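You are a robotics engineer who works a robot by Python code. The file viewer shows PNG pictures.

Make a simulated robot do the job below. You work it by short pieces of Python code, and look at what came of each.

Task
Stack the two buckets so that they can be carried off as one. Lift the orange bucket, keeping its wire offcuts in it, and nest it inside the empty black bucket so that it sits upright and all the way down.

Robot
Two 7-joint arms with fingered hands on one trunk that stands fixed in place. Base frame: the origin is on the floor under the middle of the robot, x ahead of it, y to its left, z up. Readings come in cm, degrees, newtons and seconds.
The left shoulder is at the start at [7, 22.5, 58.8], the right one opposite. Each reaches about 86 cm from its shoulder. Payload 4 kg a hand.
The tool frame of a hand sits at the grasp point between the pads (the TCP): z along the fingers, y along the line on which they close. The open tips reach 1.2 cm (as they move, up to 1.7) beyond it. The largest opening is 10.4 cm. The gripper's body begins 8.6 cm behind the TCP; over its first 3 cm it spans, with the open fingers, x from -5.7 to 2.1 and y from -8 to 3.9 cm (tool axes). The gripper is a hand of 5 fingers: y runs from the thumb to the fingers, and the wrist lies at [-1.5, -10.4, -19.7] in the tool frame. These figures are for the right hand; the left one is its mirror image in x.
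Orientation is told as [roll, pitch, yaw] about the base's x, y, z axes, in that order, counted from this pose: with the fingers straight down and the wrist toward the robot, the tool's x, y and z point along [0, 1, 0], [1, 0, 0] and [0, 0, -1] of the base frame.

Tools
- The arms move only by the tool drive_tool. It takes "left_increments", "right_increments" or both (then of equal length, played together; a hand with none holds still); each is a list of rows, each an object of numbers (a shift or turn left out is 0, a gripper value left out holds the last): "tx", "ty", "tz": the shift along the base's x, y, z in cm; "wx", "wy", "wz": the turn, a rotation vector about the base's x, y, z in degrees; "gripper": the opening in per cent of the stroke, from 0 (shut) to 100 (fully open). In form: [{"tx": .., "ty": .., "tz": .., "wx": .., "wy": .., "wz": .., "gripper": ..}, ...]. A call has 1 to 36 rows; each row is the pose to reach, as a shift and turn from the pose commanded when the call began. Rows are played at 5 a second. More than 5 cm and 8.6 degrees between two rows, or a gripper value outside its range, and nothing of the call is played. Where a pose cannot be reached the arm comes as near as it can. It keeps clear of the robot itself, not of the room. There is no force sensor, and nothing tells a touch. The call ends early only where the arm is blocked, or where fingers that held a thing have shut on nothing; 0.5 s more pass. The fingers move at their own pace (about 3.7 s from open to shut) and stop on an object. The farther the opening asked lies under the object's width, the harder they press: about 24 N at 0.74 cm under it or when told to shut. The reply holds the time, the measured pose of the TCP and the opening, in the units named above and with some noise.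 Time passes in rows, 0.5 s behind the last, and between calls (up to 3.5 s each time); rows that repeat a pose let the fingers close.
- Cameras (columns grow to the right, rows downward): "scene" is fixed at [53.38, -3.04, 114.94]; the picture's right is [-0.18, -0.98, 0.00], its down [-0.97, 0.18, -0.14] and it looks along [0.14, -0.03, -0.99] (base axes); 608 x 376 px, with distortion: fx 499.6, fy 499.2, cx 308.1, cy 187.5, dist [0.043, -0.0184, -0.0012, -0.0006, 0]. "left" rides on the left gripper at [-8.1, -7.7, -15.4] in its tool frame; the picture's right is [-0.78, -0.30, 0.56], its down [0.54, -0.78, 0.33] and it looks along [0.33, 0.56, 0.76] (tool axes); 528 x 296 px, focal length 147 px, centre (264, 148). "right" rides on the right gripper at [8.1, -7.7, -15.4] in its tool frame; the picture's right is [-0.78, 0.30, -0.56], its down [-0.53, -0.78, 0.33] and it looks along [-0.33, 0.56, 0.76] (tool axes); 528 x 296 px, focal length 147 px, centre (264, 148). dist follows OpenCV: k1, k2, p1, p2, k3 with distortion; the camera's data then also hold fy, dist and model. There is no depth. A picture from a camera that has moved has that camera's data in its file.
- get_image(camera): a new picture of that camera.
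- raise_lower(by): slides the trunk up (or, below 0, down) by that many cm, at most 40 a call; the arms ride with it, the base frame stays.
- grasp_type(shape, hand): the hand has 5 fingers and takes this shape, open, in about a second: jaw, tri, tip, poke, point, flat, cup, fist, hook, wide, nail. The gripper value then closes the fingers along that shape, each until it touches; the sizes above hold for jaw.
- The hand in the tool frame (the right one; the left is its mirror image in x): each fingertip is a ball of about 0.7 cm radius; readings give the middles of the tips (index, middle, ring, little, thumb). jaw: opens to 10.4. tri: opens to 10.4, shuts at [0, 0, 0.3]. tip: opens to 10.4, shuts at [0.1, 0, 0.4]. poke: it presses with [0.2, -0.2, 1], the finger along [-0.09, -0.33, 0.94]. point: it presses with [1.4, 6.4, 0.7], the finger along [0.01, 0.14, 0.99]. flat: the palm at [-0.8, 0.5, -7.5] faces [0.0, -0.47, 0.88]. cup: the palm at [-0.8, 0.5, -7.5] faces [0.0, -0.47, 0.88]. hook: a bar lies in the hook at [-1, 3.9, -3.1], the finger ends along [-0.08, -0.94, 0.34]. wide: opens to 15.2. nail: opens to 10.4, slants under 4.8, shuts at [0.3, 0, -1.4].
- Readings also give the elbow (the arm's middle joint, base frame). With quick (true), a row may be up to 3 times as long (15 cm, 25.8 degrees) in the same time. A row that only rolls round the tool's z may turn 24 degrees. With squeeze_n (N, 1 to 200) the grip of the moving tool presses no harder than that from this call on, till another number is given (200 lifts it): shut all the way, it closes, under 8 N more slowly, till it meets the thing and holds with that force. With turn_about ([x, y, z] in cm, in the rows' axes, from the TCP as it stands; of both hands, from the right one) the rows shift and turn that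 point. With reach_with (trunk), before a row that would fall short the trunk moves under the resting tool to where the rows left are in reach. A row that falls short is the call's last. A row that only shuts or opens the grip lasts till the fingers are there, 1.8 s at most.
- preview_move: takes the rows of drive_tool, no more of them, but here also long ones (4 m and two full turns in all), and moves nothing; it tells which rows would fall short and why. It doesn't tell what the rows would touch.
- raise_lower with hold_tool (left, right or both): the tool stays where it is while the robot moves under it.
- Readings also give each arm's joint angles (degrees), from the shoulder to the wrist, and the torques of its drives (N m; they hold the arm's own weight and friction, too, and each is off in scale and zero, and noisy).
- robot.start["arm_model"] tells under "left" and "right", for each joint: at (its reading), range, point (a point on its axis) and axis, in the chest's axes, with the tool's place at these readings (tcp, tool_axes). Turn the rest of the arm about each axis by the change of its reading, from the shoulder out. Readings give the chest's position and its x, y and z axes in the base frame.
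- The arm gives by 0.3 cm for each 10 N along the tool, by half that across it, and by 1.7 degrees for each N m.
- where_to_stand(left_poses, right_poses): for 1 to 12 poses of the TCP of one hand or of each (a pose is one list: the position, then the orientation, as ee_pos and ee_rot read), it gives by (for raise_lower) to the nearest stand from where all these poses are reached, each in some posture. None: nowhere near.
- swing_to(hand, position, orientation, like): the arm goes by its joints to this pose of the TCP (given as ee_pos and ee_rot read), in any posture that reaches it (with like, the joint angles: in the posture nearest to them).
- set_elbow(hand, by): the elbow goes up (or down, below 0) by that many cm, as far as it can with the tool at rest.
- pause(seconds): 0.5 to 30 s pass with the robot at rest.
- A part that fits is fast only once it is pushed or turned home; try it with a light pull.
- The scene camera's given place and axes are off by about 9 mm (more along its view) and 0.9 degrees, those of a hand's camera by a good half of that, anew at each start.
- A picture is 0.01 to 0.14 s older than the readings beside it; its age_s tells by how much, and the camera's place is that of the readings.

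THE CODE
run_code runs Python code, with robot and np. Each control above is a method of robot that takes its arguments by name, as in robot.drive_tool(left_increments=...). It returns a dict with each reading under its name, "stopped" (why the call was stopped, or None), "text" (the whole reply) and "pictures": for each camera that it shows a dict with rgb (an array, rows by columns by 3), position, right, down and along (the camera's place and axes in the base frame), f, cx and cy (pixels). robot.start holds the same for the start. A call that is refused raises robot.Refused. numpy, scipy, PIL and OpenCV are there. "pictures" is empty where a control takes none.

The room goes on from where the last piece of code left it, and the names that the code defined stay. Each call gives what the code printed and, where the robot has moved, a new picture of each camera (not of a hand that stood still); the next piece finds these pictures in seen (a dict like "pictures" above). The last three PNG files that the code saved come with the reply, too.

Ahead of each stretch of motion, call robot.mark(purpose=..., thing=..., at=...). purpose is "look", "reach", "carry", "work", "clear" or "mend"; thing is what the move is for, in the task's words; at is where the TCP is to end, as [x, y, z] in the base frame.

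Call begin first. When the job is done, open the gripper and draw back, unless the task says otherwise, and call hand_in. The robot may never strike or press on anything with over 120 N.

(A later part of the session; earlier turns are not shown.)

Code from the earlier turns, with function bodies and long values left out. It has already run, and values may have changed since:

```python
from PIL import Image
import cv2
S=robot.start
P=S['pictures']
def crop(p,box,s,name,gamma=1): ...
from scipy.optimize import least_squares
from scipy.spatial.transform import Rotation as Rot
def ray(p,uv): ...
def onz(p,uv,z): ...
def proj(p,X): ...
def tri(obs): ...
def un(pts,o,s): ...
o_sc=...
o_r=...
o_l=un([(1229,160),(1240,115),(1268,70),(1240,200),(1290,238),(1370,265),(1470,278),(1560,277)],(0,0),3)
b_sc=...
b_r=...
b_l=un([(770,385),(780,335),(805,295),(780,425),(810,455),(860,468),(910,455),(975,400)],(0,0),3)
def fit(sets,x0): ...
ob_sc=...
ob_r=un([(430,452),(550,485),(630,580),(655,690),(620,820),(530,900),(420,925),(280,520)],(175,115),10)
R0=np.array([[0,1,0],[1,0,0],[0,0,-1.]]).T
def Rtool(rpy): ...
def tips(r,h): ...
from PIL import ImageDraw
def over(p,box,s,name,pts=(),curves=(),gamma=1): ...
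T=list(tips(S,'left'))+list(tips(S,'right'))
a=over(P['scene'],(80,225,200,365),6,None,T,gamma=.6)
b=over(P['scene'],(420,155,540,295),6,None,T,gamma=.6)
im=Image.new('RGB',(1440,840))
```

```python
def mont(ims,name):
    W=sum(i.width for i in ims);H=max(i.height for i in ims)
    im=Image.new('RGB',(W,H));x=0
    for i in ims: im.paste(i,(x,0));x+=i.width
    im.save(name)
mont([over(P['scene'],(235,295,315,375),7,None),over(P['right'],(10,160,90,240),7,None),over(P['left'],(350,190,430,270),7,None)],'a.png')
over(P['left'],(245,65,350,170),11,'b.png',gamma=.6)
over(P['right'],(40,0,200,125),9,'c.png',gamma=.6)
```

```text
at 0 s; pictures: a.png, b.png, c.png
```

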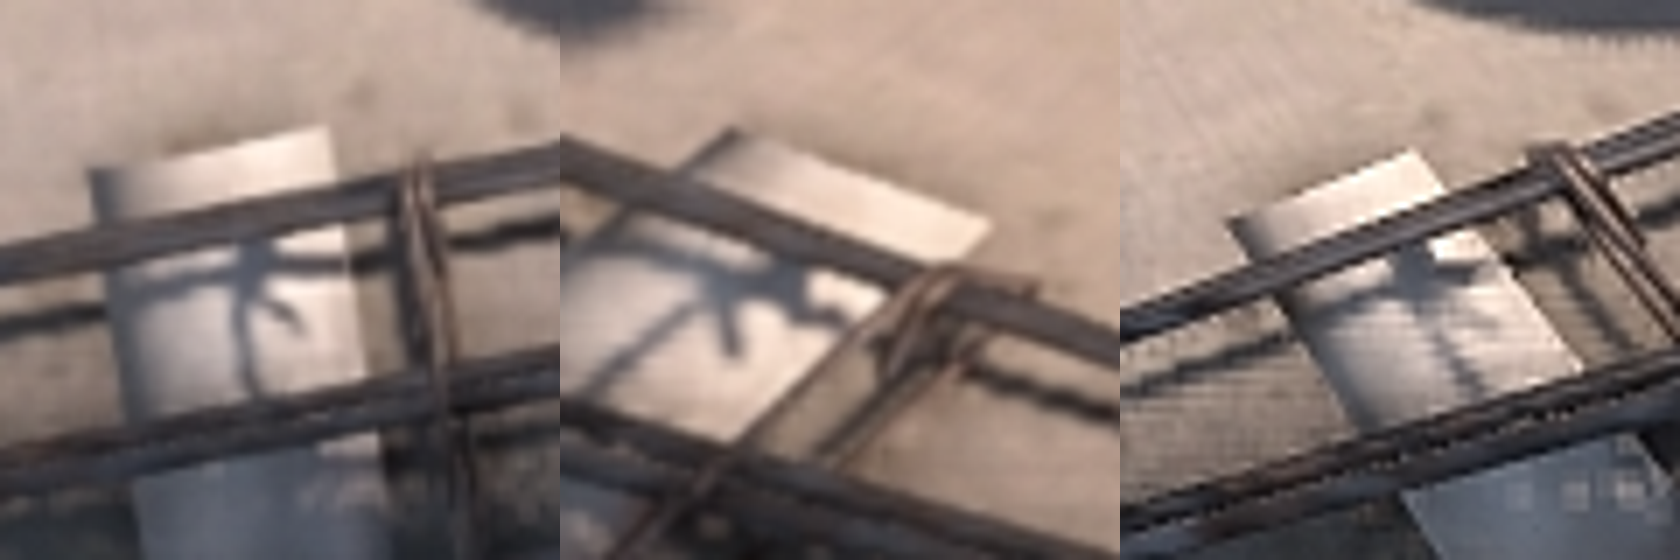

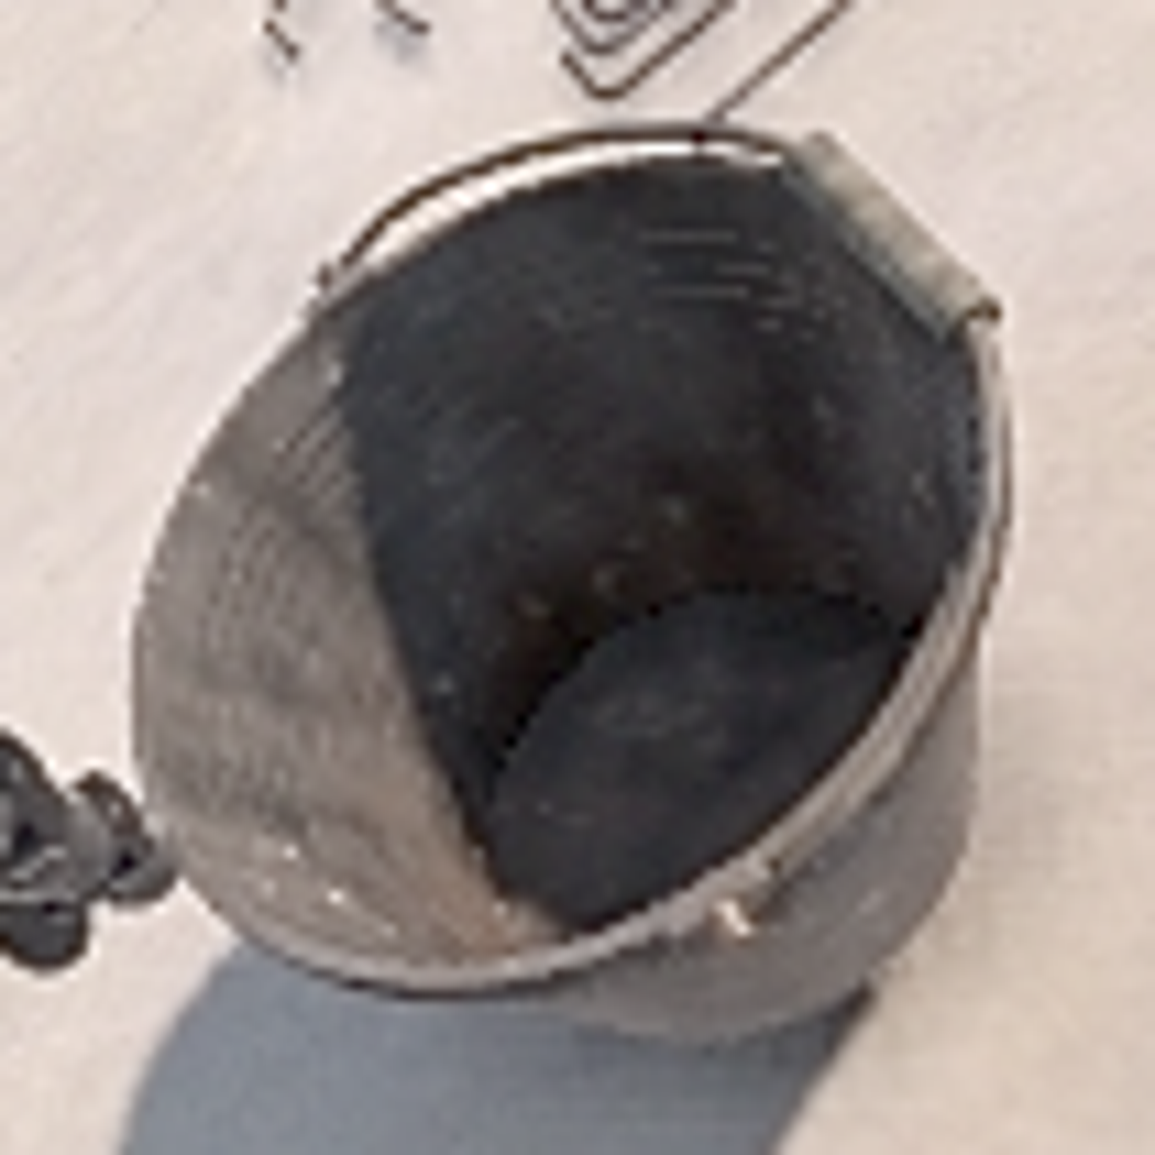

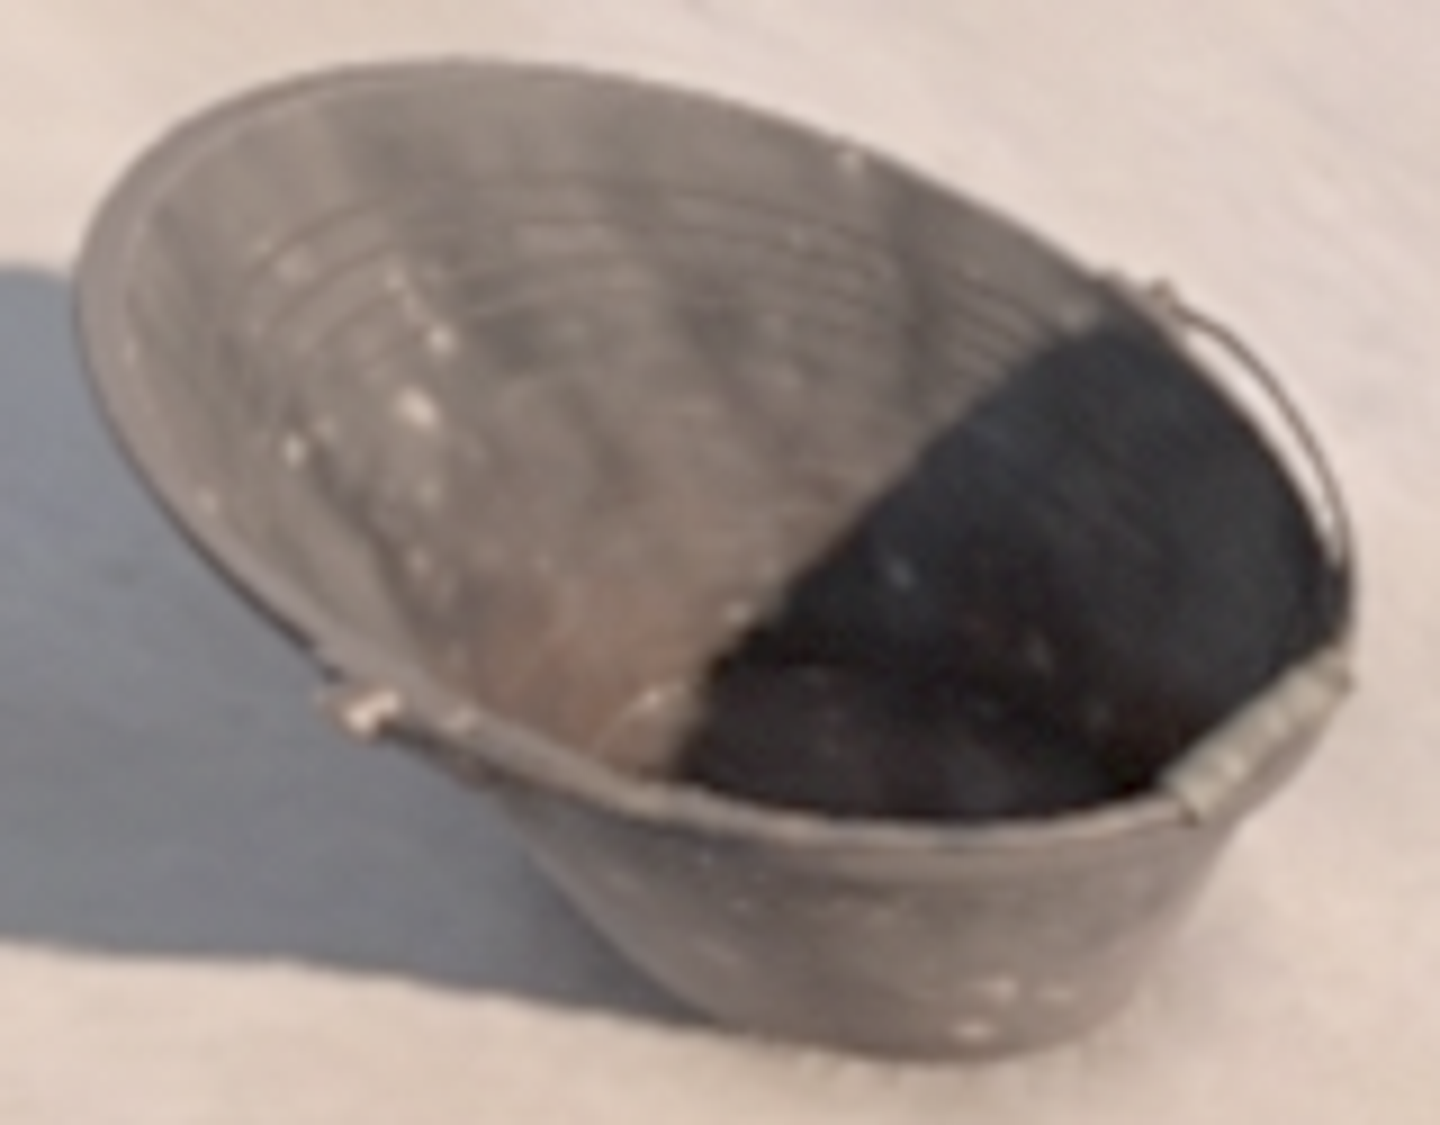

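```python
over(P['left'],(398,0,528,135),9,'a.png',gamma=.8)
```

```text
at 0 s; pictures: a.png
```

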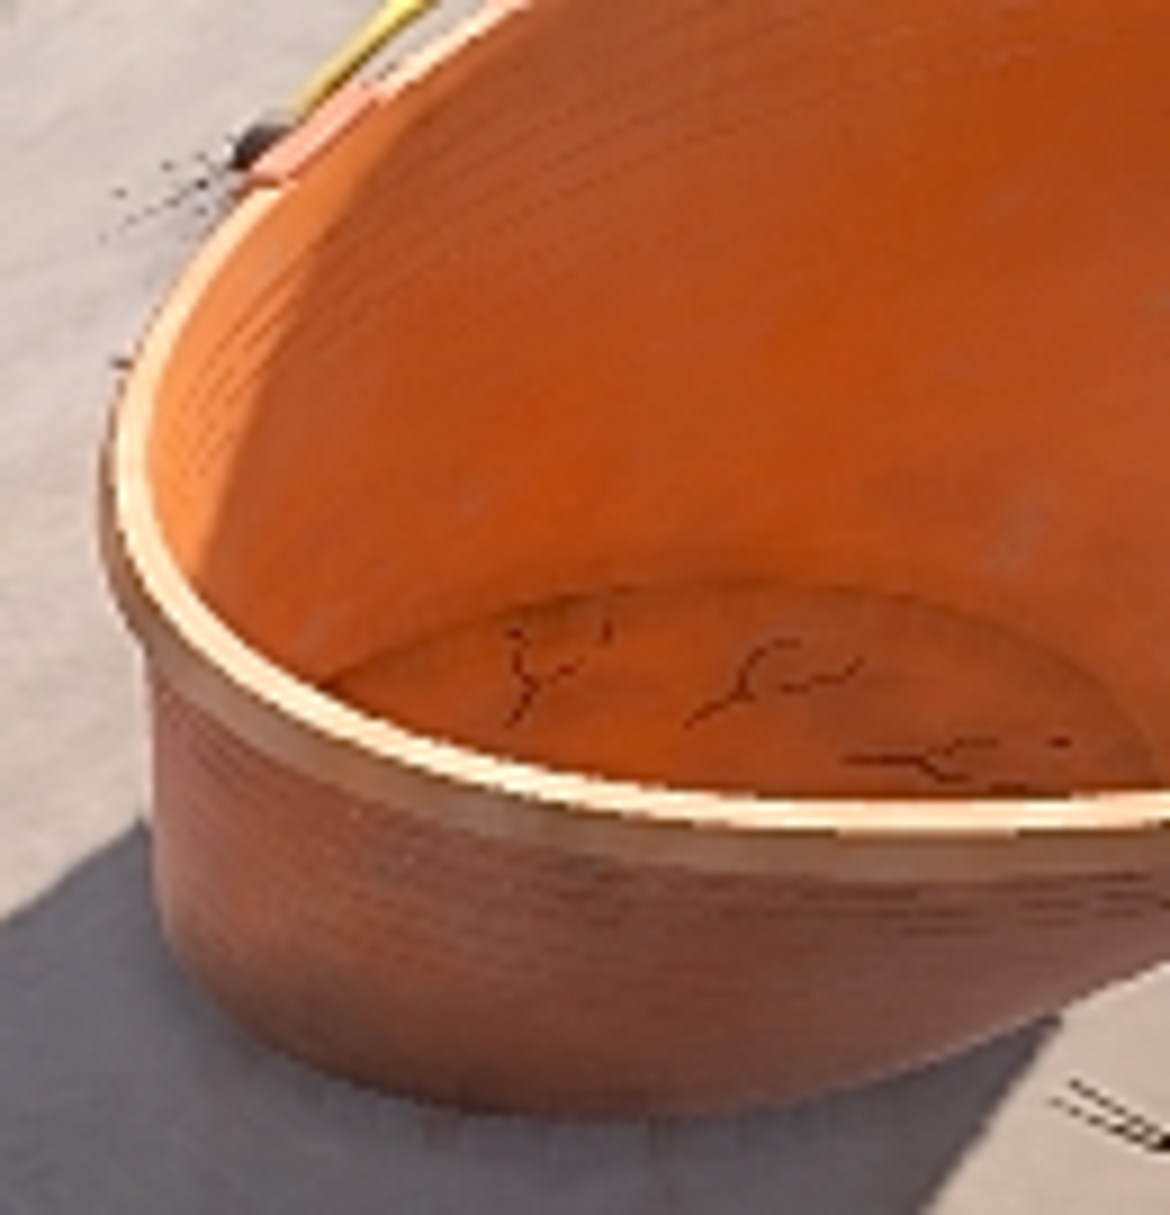

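```python
def corr(p,c):
    q=dict(p); M=np.stack([p['right'],p['down'],p['along']],1)
    q['position']=p['position']+M@c[:3]
    M2=M@Rot.from_rotvec(np.radians(c[3:6])).as_matrix()
    q['right'],q['down'],q['along']=M2.T
    return q
sc,ri,le=('scene',P['scene']),('right',P['right']),('left',P['left'])
SO=lambda x:un(x,(345,95),7); SB=lambda x:un(x,(120,65),7); RO=lambda x:un(x,(175,115),10); RB=lambda x:un(x,(40,0),9); LB=lambda x:un(x,(245,65),11); LO=lambda x:un(x,(398,0),9); F3=lambda x:un(x,(0,0),3)
PTS={
 'pinOf':([(sc,SO((410,163))),(ri,RO((750,190))),(le,LO((258,147)))],None),
 'pinBf':([(sc,SB((520,98))),(ri,RB((1160,296))),(le,LB((330,275)))],None),
 'pinBn':([(sc,SB((677,1113))),(ri,RB((368,712))),(le,LB((730,920)))],None),
 'gBf':([(sc,SB((1030,362))),(ri,RB((1330,668))),(le,LB((803,155)))],None),
 'gBn':([(sc,SB((1080,655))),(ri,RB((1185,800))),(le,LB((975,322)))],None),
 'gOf':([(sc,SO((1012,350))),(ri,RO((1012,585)))],None),
 'bar':([(sc,F3((808,167))),(ri,F3((634,258)))],0.5),
 'pl1':([(sc,un((88,170),(235,295),7)),(ri,un((732-560,126),(10,160),7)),(le,un((1226-1120,220),(350,190),7))],None),
 'pl2':([(sc,un((328,125),(235,295),7)),(ri,un((993-560,222),(10,160),7)),(le,un((1413-1120,148),(350,190),7))],None),
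 'spot':([(sc,un((360,92),(235,295),7)),(ri,un((1050-560,220),(10,160),7)),(le,un((1432-1120,115),(350,190),7))],0),
 'spB1':([(sc,SB((270,790))),(ri,RB((418,407))),(le,LB((337,893)))],None),
 'spB2':([(sc,SB((235,724))),(ri,RB((442,338))),(le,LB((292,852)))],None),
 'w1':([(sc,SO((570,667))),(le,LO((690,725)))],0.7),
}
CIR={'Orim':([(sc,o_sc),(ri,o_r),(le,LO([(112,470),(135,350),(200,240),(150,600),(250,697),(400,765),(600,815),(850,835),(1100,828),(440,35)]))],[62,-28,20,13.5],None),
 'Brim':([(sc,b_sc),(ri,RB([(75,300),(130,170),(280,78),(470,57),(700,95),(950,190),(125,450),(230,580)])),(le,LB([(132,680),(160,530),(240,385),(160,830),(260,935),(430,985),(570,968)]))],[78,13,20,13.5],None),
 'Obot':([(sc,ob_sc),(ri,ob_r[:-1]),(le,LO([(330,685),(500,610),(730,577),(950,612),(1100,690)]))],[62,-28,0.5,9.4],0.5),
 'Bbot':([(sc,SB([(720,447),(870,490),(970,600),(1000,730),(435,760),(470,880),(560,495)])),(le,LB([(490,800),(560,685),(650,615),(760,588),(880,610)]))],[78,13,.5,9.4],0.5)}
tl,tr=tips(S,'left'),tips(S,'right')
KN=[(ri,tr[0],un((563,330),(200,100),8),1),(ri,tr[1],un((630,378),(200,100),8),.7),(ri,tr[2],un((706,414),(200,100),8),.7),(ri,tr[4],un((365,995),(200,100),8),1.5),
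    (le,tl[0],un((540,348),(190,100),8),1),(le,tl[1],un((473,395),(190,100),8),.7),(le,tl[2],un((397,430),(190,100),8),.7),(le,tl[4],un((750,1030),(190,100),8),2),
    (sc,tl[0],un((505,163),(80,225),6),1.5),(sc,tl[4],un((545,650),(80,225),6),2),(sc,tr[0],un((842-720,198),(420,155),6),1.5),(sc,tr[4],un((975-720,675),(420,155),6),2)]
def bundle():
    names=['scene','right','left']
    x0=[np.zeros(18)]+[tri([(c[1],uv) for c,uv in o])[0] for o,z in PTS.values()]+[np.array(v[1],float) for v in CIR.values()]
    x0=np.concatenate(x0)
    def res(x):
        C={n:x[6*i:6*i+6] for i,n in enumerate(names)}; cache={}
        def cam(c):
            k=id(c[1])
            if k not in cache: cache[k]=corr(c[1],C[c[0]])
            return cache[k]
        r=list(C['scene']/[.6,.6,1,.55,.55,.55])+list(C['right']/.33)+list(C['left']/.33)
        i=18
        for o,z in PTS.values():
            X=x[i:i+3];i+=3
            for c,uv in o: r+=list((proj(cam(c),X)[0]-uv)/.6)
            if z is not None: r.append((X[2]-z)/.3)
        cc={}
        for n,(o,_,z) in CIR.items():
            c4=x[i:i+4];i+=4;cc[n]=c4
            for c,uv in o:
                X=onz(cam(c),uv,c4[2]); r+=list((np.linalg.norm(X[:,:2]-c4[:2],axis=1)-c4[3])/.2)
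            if z is not None: r.append((c4[2]-z)/.3)
        for a in 'OB': r+=list((cc[a+'rim'][:2]-cc[a+'bot'][:2])/.05)
        for c,X,uv,s in KN: r+=list((proj(cam(c),X)[0]-uv)/s)
        return np.array(r)
    s=least_squares(res,x0,loss='soft_l1'); x=s.x
    C={n:x[6*i:6*i+6] for i,n in enumerate(names)};out={};i=18
    for n in PTS: out[n]=x[i:i+3];i+=3
    for n in CIR: out[n]=x[i:i+4];i+=4
    print('rms',np.sqrt(np.mean(s.fun**2)),np.abs(s.fun).max())
    for k,v in {**C,**out}.items(): print(k,np.round(v,2))
    return C,out
np.set_printoptions(suppress=True,precision=2)
CAL,G=bundle()
cs=corr(P['scene'],CAL['scene'])
for z in (20,21,22): print(z,onz(cs,SO([(1012,350),(1122,625)]),z))
print(onz(corr(P['right'],CAL['right']),RO([(500,1102)]),G['pinOf'][2]))
```

```text
rms 0.602001499058575 3.042717750062327
scene [ 0.07  0.16  0.29  0.34 -0.15 -0.35]
right [ 0.19 -0.15 -1.   -0.01 -0.52  0.02]
left [-0.14 -0.34  0.02 -0.01  0.32  0.41]
pinOf [ 77.34 -26.05  20.  ]
pinBf [92.33 12.89 20.19]
pinBn [63.38 12.88 20.14]
gBf [82.    0.09 21.08]
gBn [73.67  0.01 21.15]
gOf [ 69.01 -40.81  20.91]
bar [103.1   -2.34   0.51]
pl1 [43.38 12.61  0.2 ]
pl2 [43.39  4.94  0.45]
spot [44.11  3.75  0.16]
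spB1 [75.68 24.37 12.91]
spB2 [77.48 24.82 14.1 ]
w1 [ 64.58 -32.43   0.62]
Orim [ 62.86 -28.46  20.29  13.7 ]
Brim [77.83 12.94 20.06 13.71]
Obot [ 62.88 -28.46   0.66   9.38]
Bbot [77.83 12.96  0.36  9.44]
20 [[ 69.13 -41.25  20.  ]
 [ 61.12 -42.43  20.  ]]
21 [[ 68.96 -40.85  21.  ]
 [ 61.04 -42.01  21.  ]]
22 [[ 68.79 -40.44  22.  ]
 [ 60.96 -41.59  22.  ]]
[[ 48.63 -30.7   20.  ]]
at 0 s; pictures: none, as the robot has not moved
```

```python
def circ(c,z,r,n=120):
    t=np.linspace(0,2*np.pi,n);return np.stack([c[0]+r*np.cos(t),c[1]+r*np.sin(t),np.full(n,z)],1)
cO=G['Orim'][:2];cB=G['Brim'][:2]
def avg(cam,n=8):
    ps=[robot.get_image(camera=cam)['pictures'][cam] for i in range(n)]
    q=dict(ps[-1]); q['rgb']=np.mean([p['rgb'] for p in ps],0).round().astype(np.uint8)
    for k in ('position','right','down','along'): q[k]=np.mean([p[k] for p in ps],0)
    return q
cv=[circ(c,20.2,r) for c in (cO,cB) for r in (13.7,12.95)]+[circ(c,.5,9.4) for c in (cO,cB)]
over(cs,(120,65,300,245),7,'a.png',curves=cv,gamma=.6)
over(cs,(345,95,525,275),7,'b.png',curves=cv)
mont([over(cs,(235,85,295,200),10,None,gamma=.5),over(cs,(460,110,520,225),10,None)],'c.png')
```

```text
at 0 s; pictures: a.png, b.png, c.png
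```

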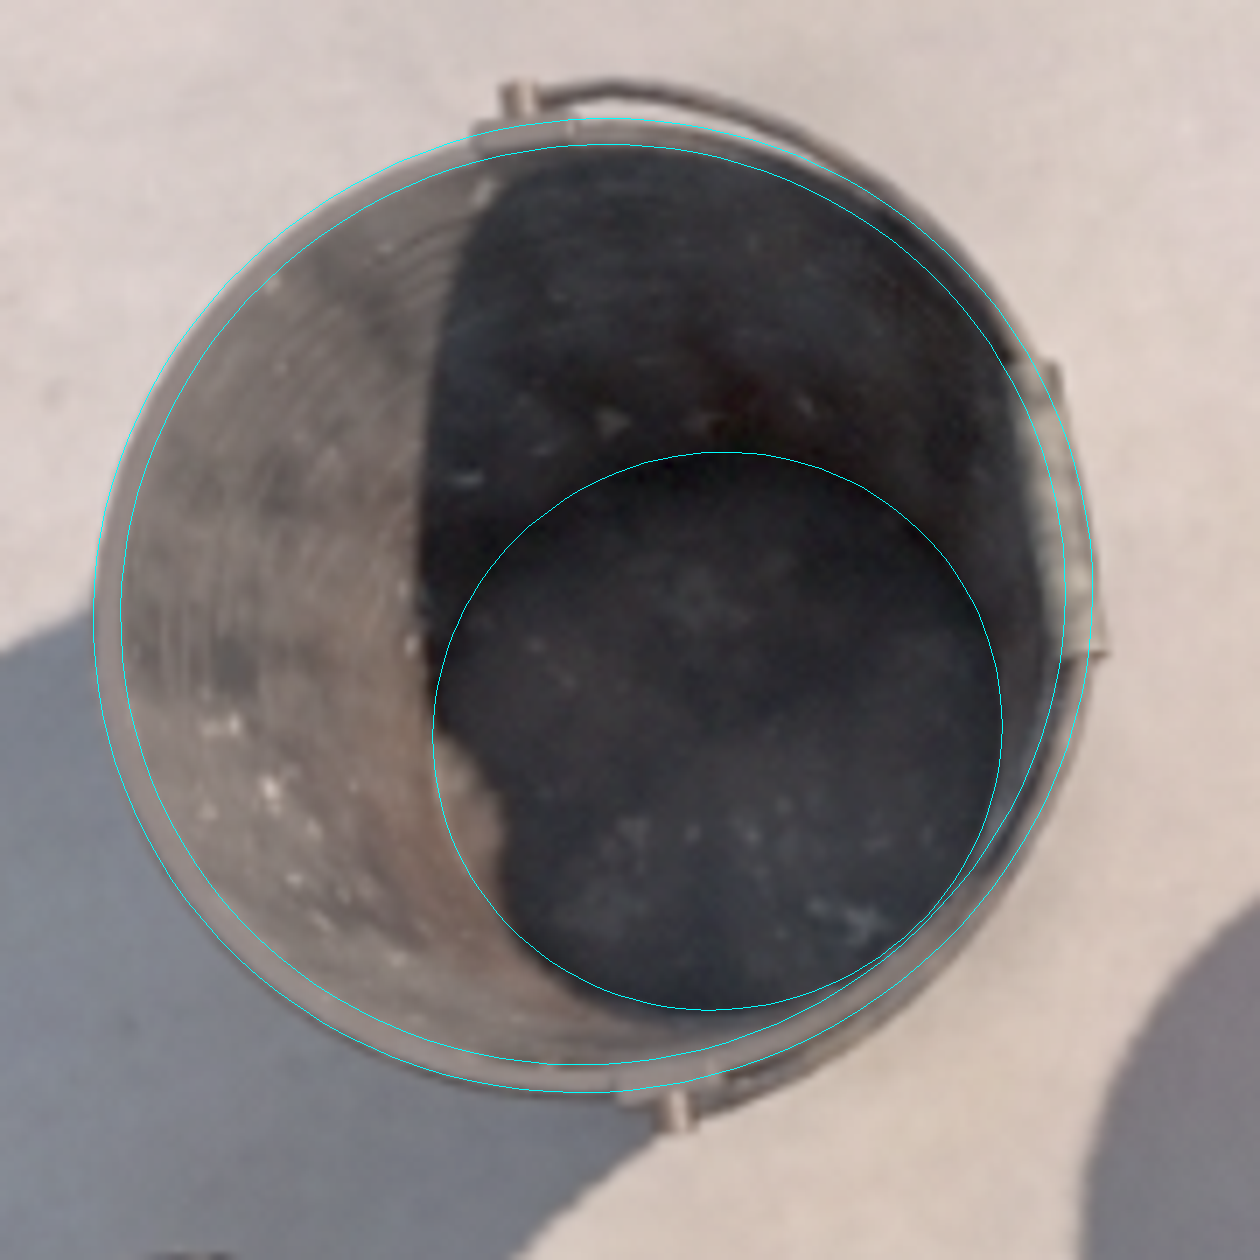

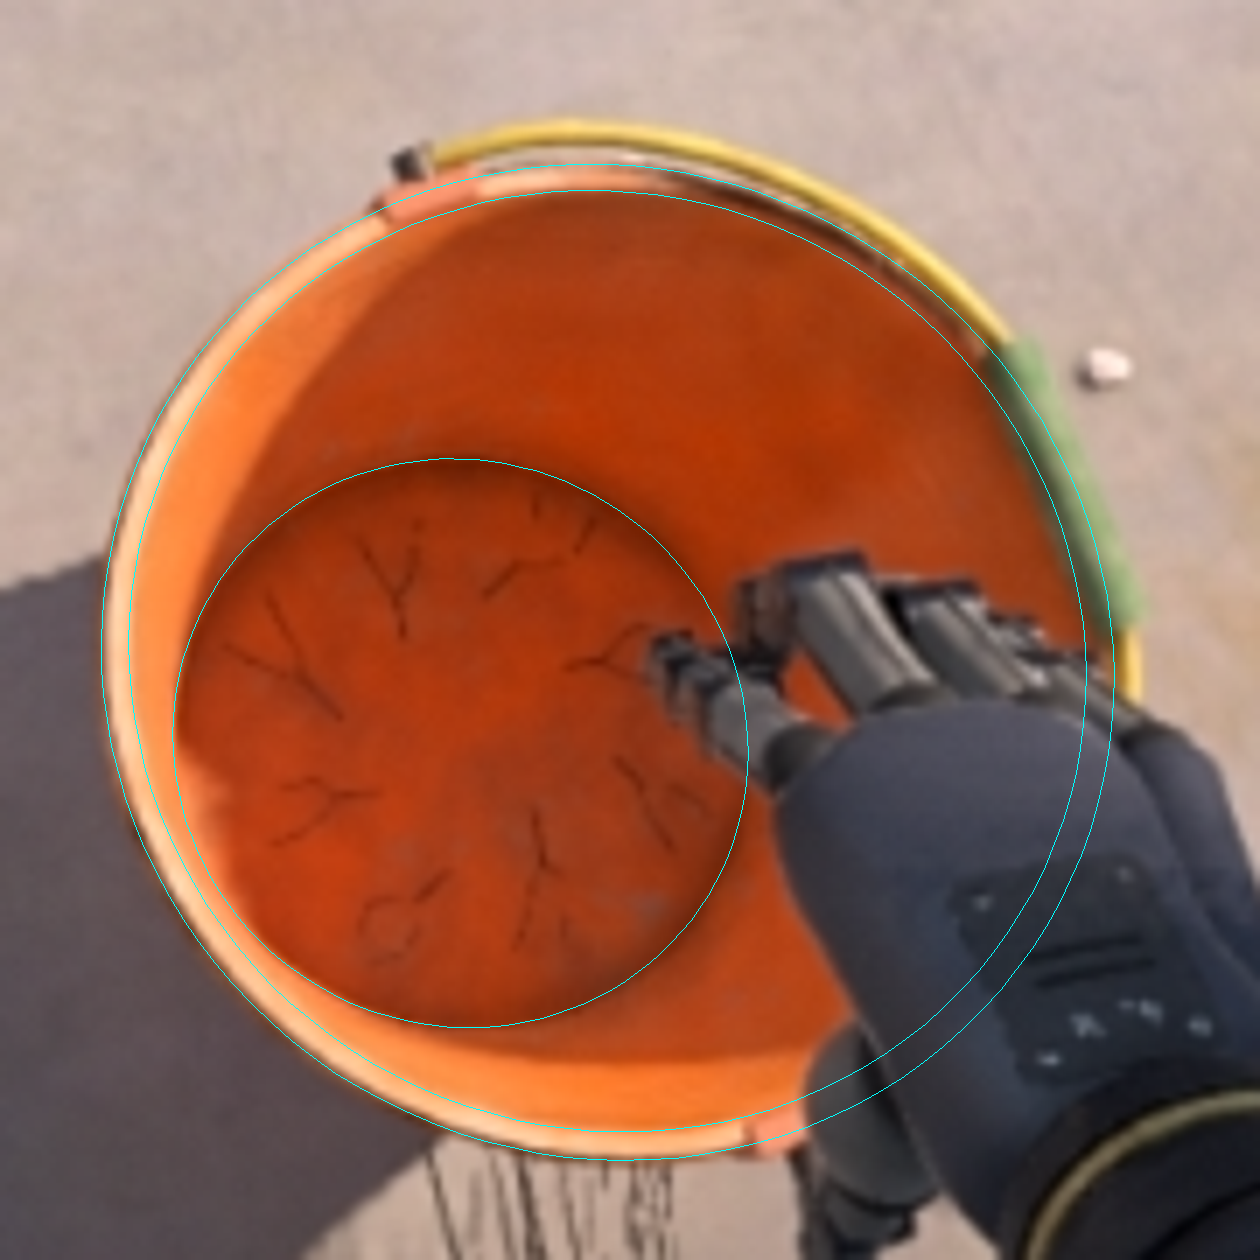

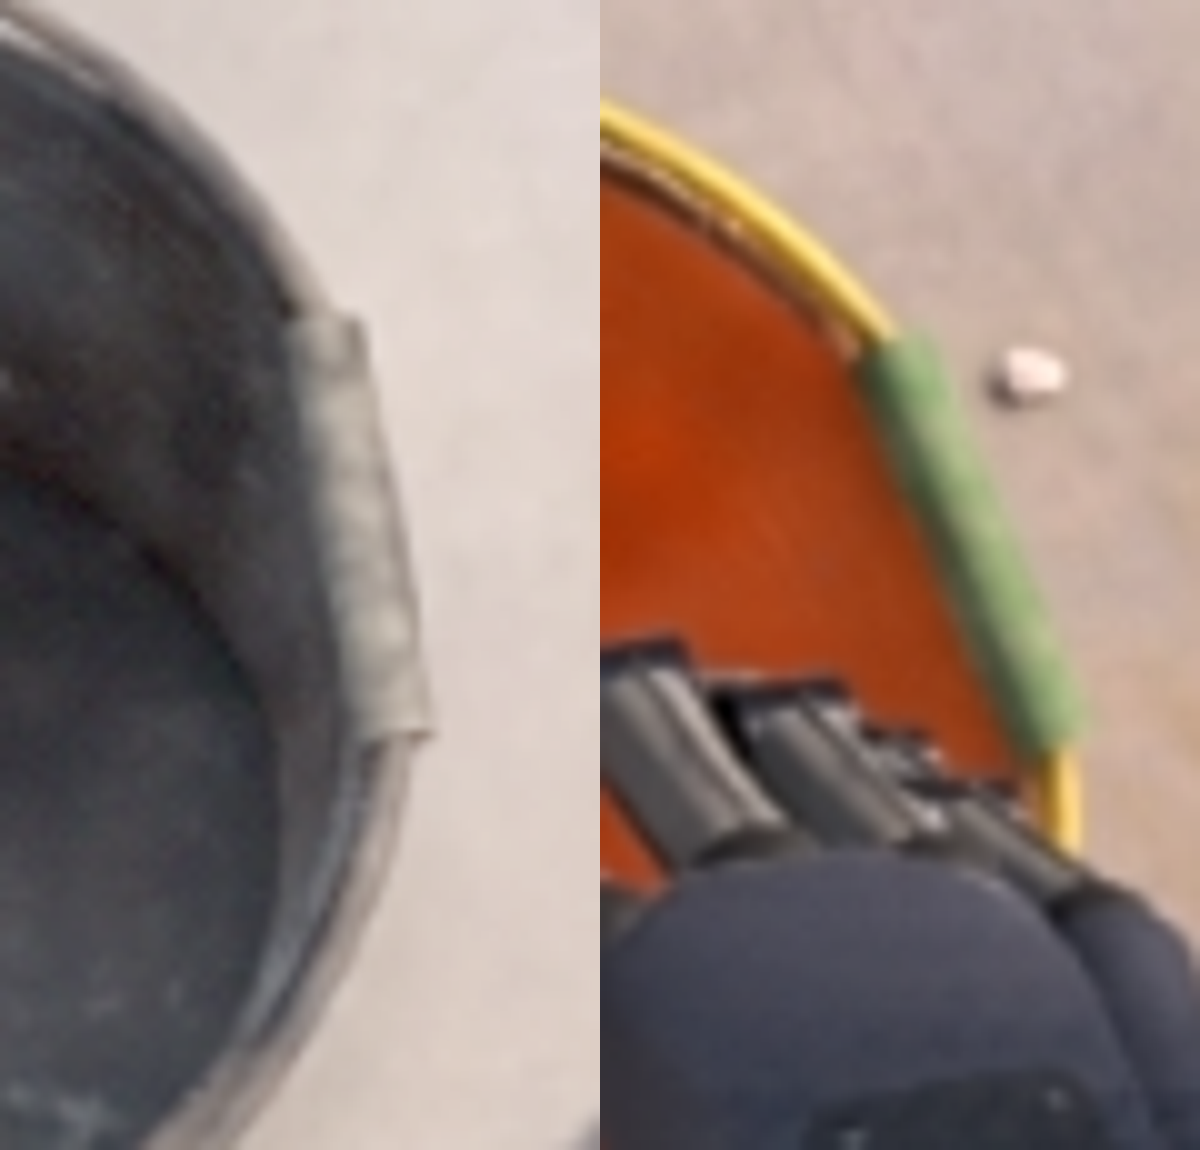

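```python
from scipy.spatial.transform import Slerp
def Ryp(yaw,pitch): return Rot.from_euler('z',yaw,degrees=True).as_matrix()@Rot.from_euler('y',-pitch,degrees=True).as_matrix()@R0
CMD=[np.array([54.1,-23.93,44.92]),R0.copy()]
def rows_of(poses):
    out=[]
    for q in poses:
        d=q[0]-CMD[0]; w=Rot.from_matrix(q[1]@CMD[1].T).as_rotvec(degrees=True)
        r=dict(tx=d[0],ty=d[1],tz=d[2],wx=w[0],wy=w[1],wz=w[2])
        if len(q)>2 and q[2] is not None: r['gripper']=q[2]
        out.append({k:float(v) for k,v in r.items()})
    return out
GT=np.array([-0.3,0,-0.2])
def hold(g,yaw,pitch,gr=None):
    R=Ryp(yaw,pitch); return (np.array(g,float)-R@GT,R,gr)
def U(yaw): return np.array([np.cos(np.radians(yaw)),np.sin(np.radians(yaw)),0])
Z=np.array([0,0,1.])
hO=np.array([62.9,-28.42,20.05]);L=13.1;Y0=-81
def bail(h,yaw,a): return h+L*(np.cos(np.radians(a))*U(yaw)+np.sin(np.radians(a))*Z)
hB=np.array([77.83,12.94,20.05])
g0=hold(bail(hO,Y0,4.2),Y0,12)
pl=[(g0[0]-5*g0[1][:,2],g0[1]),g0,hold(bail(hO,Y0,30),Y0,25),hold(bail(hO,Y0,60),Y0,38),hold(bail(hO,Y0,90),Y0,45),
    hold(bail(hO,Y0,90)+12*Z,-70,45),hold(bail(hO,Y0,90)+25*Z,-45,45),hold([70,-8,59],0,45),hold(bail(hB,35,90)+25*Z,35,45),hold(bail(hB,35,90)+2*Z,35,45),hold(bail(hB+2*Z,35,130),35,45),hold(bail(hB+2*Z,35,170),35,40)]
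for q in pl: print(q[0])
r=robot.preview_move(right_increments=rows_of(pl)); print(r['text']); print({k:v for k,v in r.items() if k!='text'})
```

```text
[ 65.08 -40.29  25.7 ]
[ 65.25 -41.32  20.81]
[ 64.98 -39.66  26.42]
[ 64.24 -34.96  31.24]
[ 63.22 -28.51  33.01]
[ 63.23 -28.45  45.01]
[ 63.21 -28.31  58.01]
[70.14 -7.7  58.86]
[77.77 13.27 58.01]
[77.77 13.27 35.01]
[70.88  8.44 31.94]
[67.2   5.86 24.17]
every row is in reach
right fingertips at the last pose, as now bent (base frame): [[70.7, 8.9, 27.7], [71.8, 7.6, 27.7], [72.5, 6.0, 28.0], [72.3, 4.0, 29.3], [63.6, 3.2, 20.3]]
{'stopped': None, 'every row is in reach': '', 'right fingertips at the last pose, as now bent (base frame)': [[70.7, 8.9, 27.7], [71.8, 7.6, 27.7], [72.5, 6.0, 28.0], [72.3, 4.0, 29.3], [63.6, 3.2, 20.3]], 'pictures': {}}
at 0 s; pictures: scene
```

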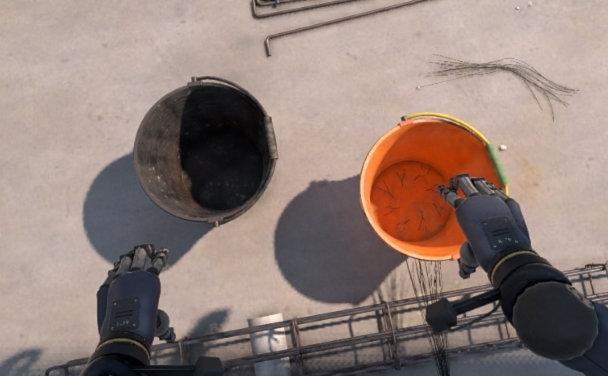

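```python
LOG=[]
def go(poses,**kw):
    r=robot.drive_tool(right_increments=rows_of(poses),**kw)
    LOG.append(r)
    if r['stopped'] is None: CMD[0]=np.array(poses[-1][0],float);CMD[1]=poses[-1][1]
    print('stopped',r['stopped'],'cmd',poses[-1][0],Rot.from_matrix(poses[-1][1]@R0.T).as_euler('xyz',degrees=True))
    print('\n'.join(l for l in r['text'].split('\n') if not l.startswith('left_') or l.startswith('left_ee_pos')))
    return r
def ease(n):
    t=np.arange(1,n+1)/n; return 0.5-0.5*np.cos(np.pi*t)
def bez(Pn,s):
    Pn=[np.array(p,float) for p in Pn]
    while len(Pn)>1: Pn=[a*(1-s)+b*s for a,b in zip(Pn,Pn[1:])]
    return Pn[0]
def check(poses):
    q=[CMD]+list(poses)
    print('max step',max(np.linalg.norm(b[0]-a[0]) for a,b in zip(q,q[1:])),max(np.degrees(Rot.from_matrix(b[1]@a[1].T).magnitude()) for a,b in zip(q,q[1:])))
pre=g0[0]-3*g0[1][:,2]
sl=Slerp([0,1],Rot.from_matrix([CMD[1],g0[1]]))
n=17
ps=[(bez([CMD[0],pre-11*g0[1][:,2],pre],s),sl(s).as_matrix(),100-60*min(1,(i+1)/14)) for i,s in enumerate(ease(n))]
check(ps)
robot.mark(purpose='reach',thing='orange bucket (grip of its handle)',at=[float(v) for v in g0[0]])
r1=go(ps)
```

```text
max step 2.8659602933827184 7.541301551586402
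stopped None cmd [ 65.15 -40.7   23.75] [  0. -12. -81.]
t: 3.9
left_ee_pos: [52.41, 17.77, 42.5]
right_ee_pos: [65.23, -40.71, 23.83]
right_ee_rot: [0.2, -11.9, -80.9]
right_grip_width: 4.17
right_shape: jaw
right_fingertips: [[0.64, 2.83, 0.43], [-1.08, 2.77, 0.35], [-2.71, 2.89, -0.12], [-4.29, 3.06, -1.26], [0.03, -2.9, 0.3]]
right_joint angles: [69.4, 33.3, -84.8, 60.1, -147.7, 94.0, -67.3]
right_joint torques: [15.58, 3.63, 5.29, 1.92, -1.09, 0.23, -0.08]
right_elbow: [34.07, -39.23, 48.92]
right joints allow a turn about the tool's z of: [30.0, -100.0]
trunk travel left (down, up): [-8.3, 85.7]
chest position: [-0.06, 0.08, 58.67]
chest axes: [[1.0, 0.0, -0.0001], [0.0, 1.0, 0.0], [0.0001, 0.0, 1.0]]
at 4 s; pictures: scene, right
```

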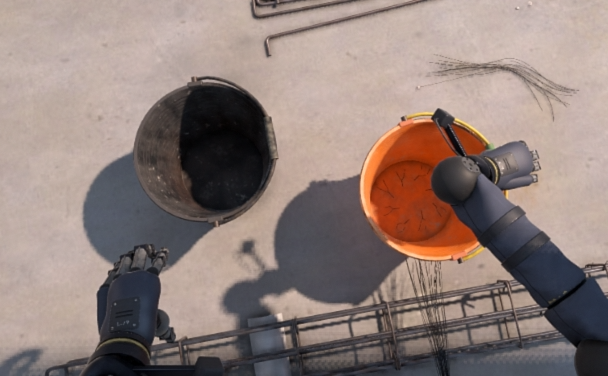

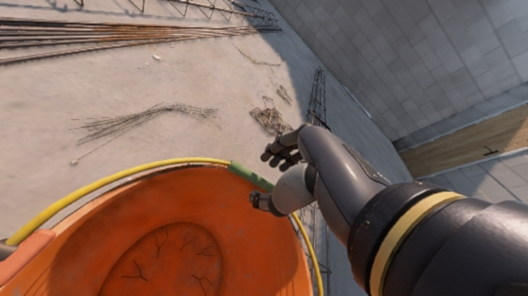

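```python
P1=dict(seen)
cr=corr(P1['right'],CAL['right'])
ax=U(Y0+90); g=bail(hO,Y0,4.2)
def gripc(g,ax,rad=.82,hl=4.1):
    e1=np.cross(ax,Z);e1/=np.linalg.norm(e1);e2=np.cross(ax,e1);t=np.linspace(0,2*np.pi,30)[:,None]
    return [g+s*hl*ax+rad*(np.cos(t)*e1+np.sin(t)*e2) for s in(-1,1)]+[np.array([g-hl*ax,g+hl*ax])]
def vis(p,C):
    m=((C-p['position'])@p['along'])>3
    idx=np.where(m)[0]
    return [C[s] for s in np.split(idx,np.where(np.diff(idx)>1)[0]+1) if len(s)>1]
cv1=sum([vis(cr,c) for c in (circ(cO,20.2,13.7),circ(cO,20.2,12.95),circ(cO,.5,9.4))],[])+gripc(g,ax)
over(cr,(0,100,350,296),5,'a.png',pts=list(tips(r1,'right'))+[G['pinOf']],curves=cv1)
mont([over(cr,(205,120,305,230),9,None,pts=list(tips(r1,'right')),curves=cv1,gamma=.7),over(cr,(205,120,305,230),9,None,gamma=.7)],'b.png')
over(corr(P1['scene'],CAL['scene']),(345,95,555,275),6,'c.png',pts=list(tips(r1,'right')))
```

```text
at 4 s; pictures: a.png, b.png, c.png
```

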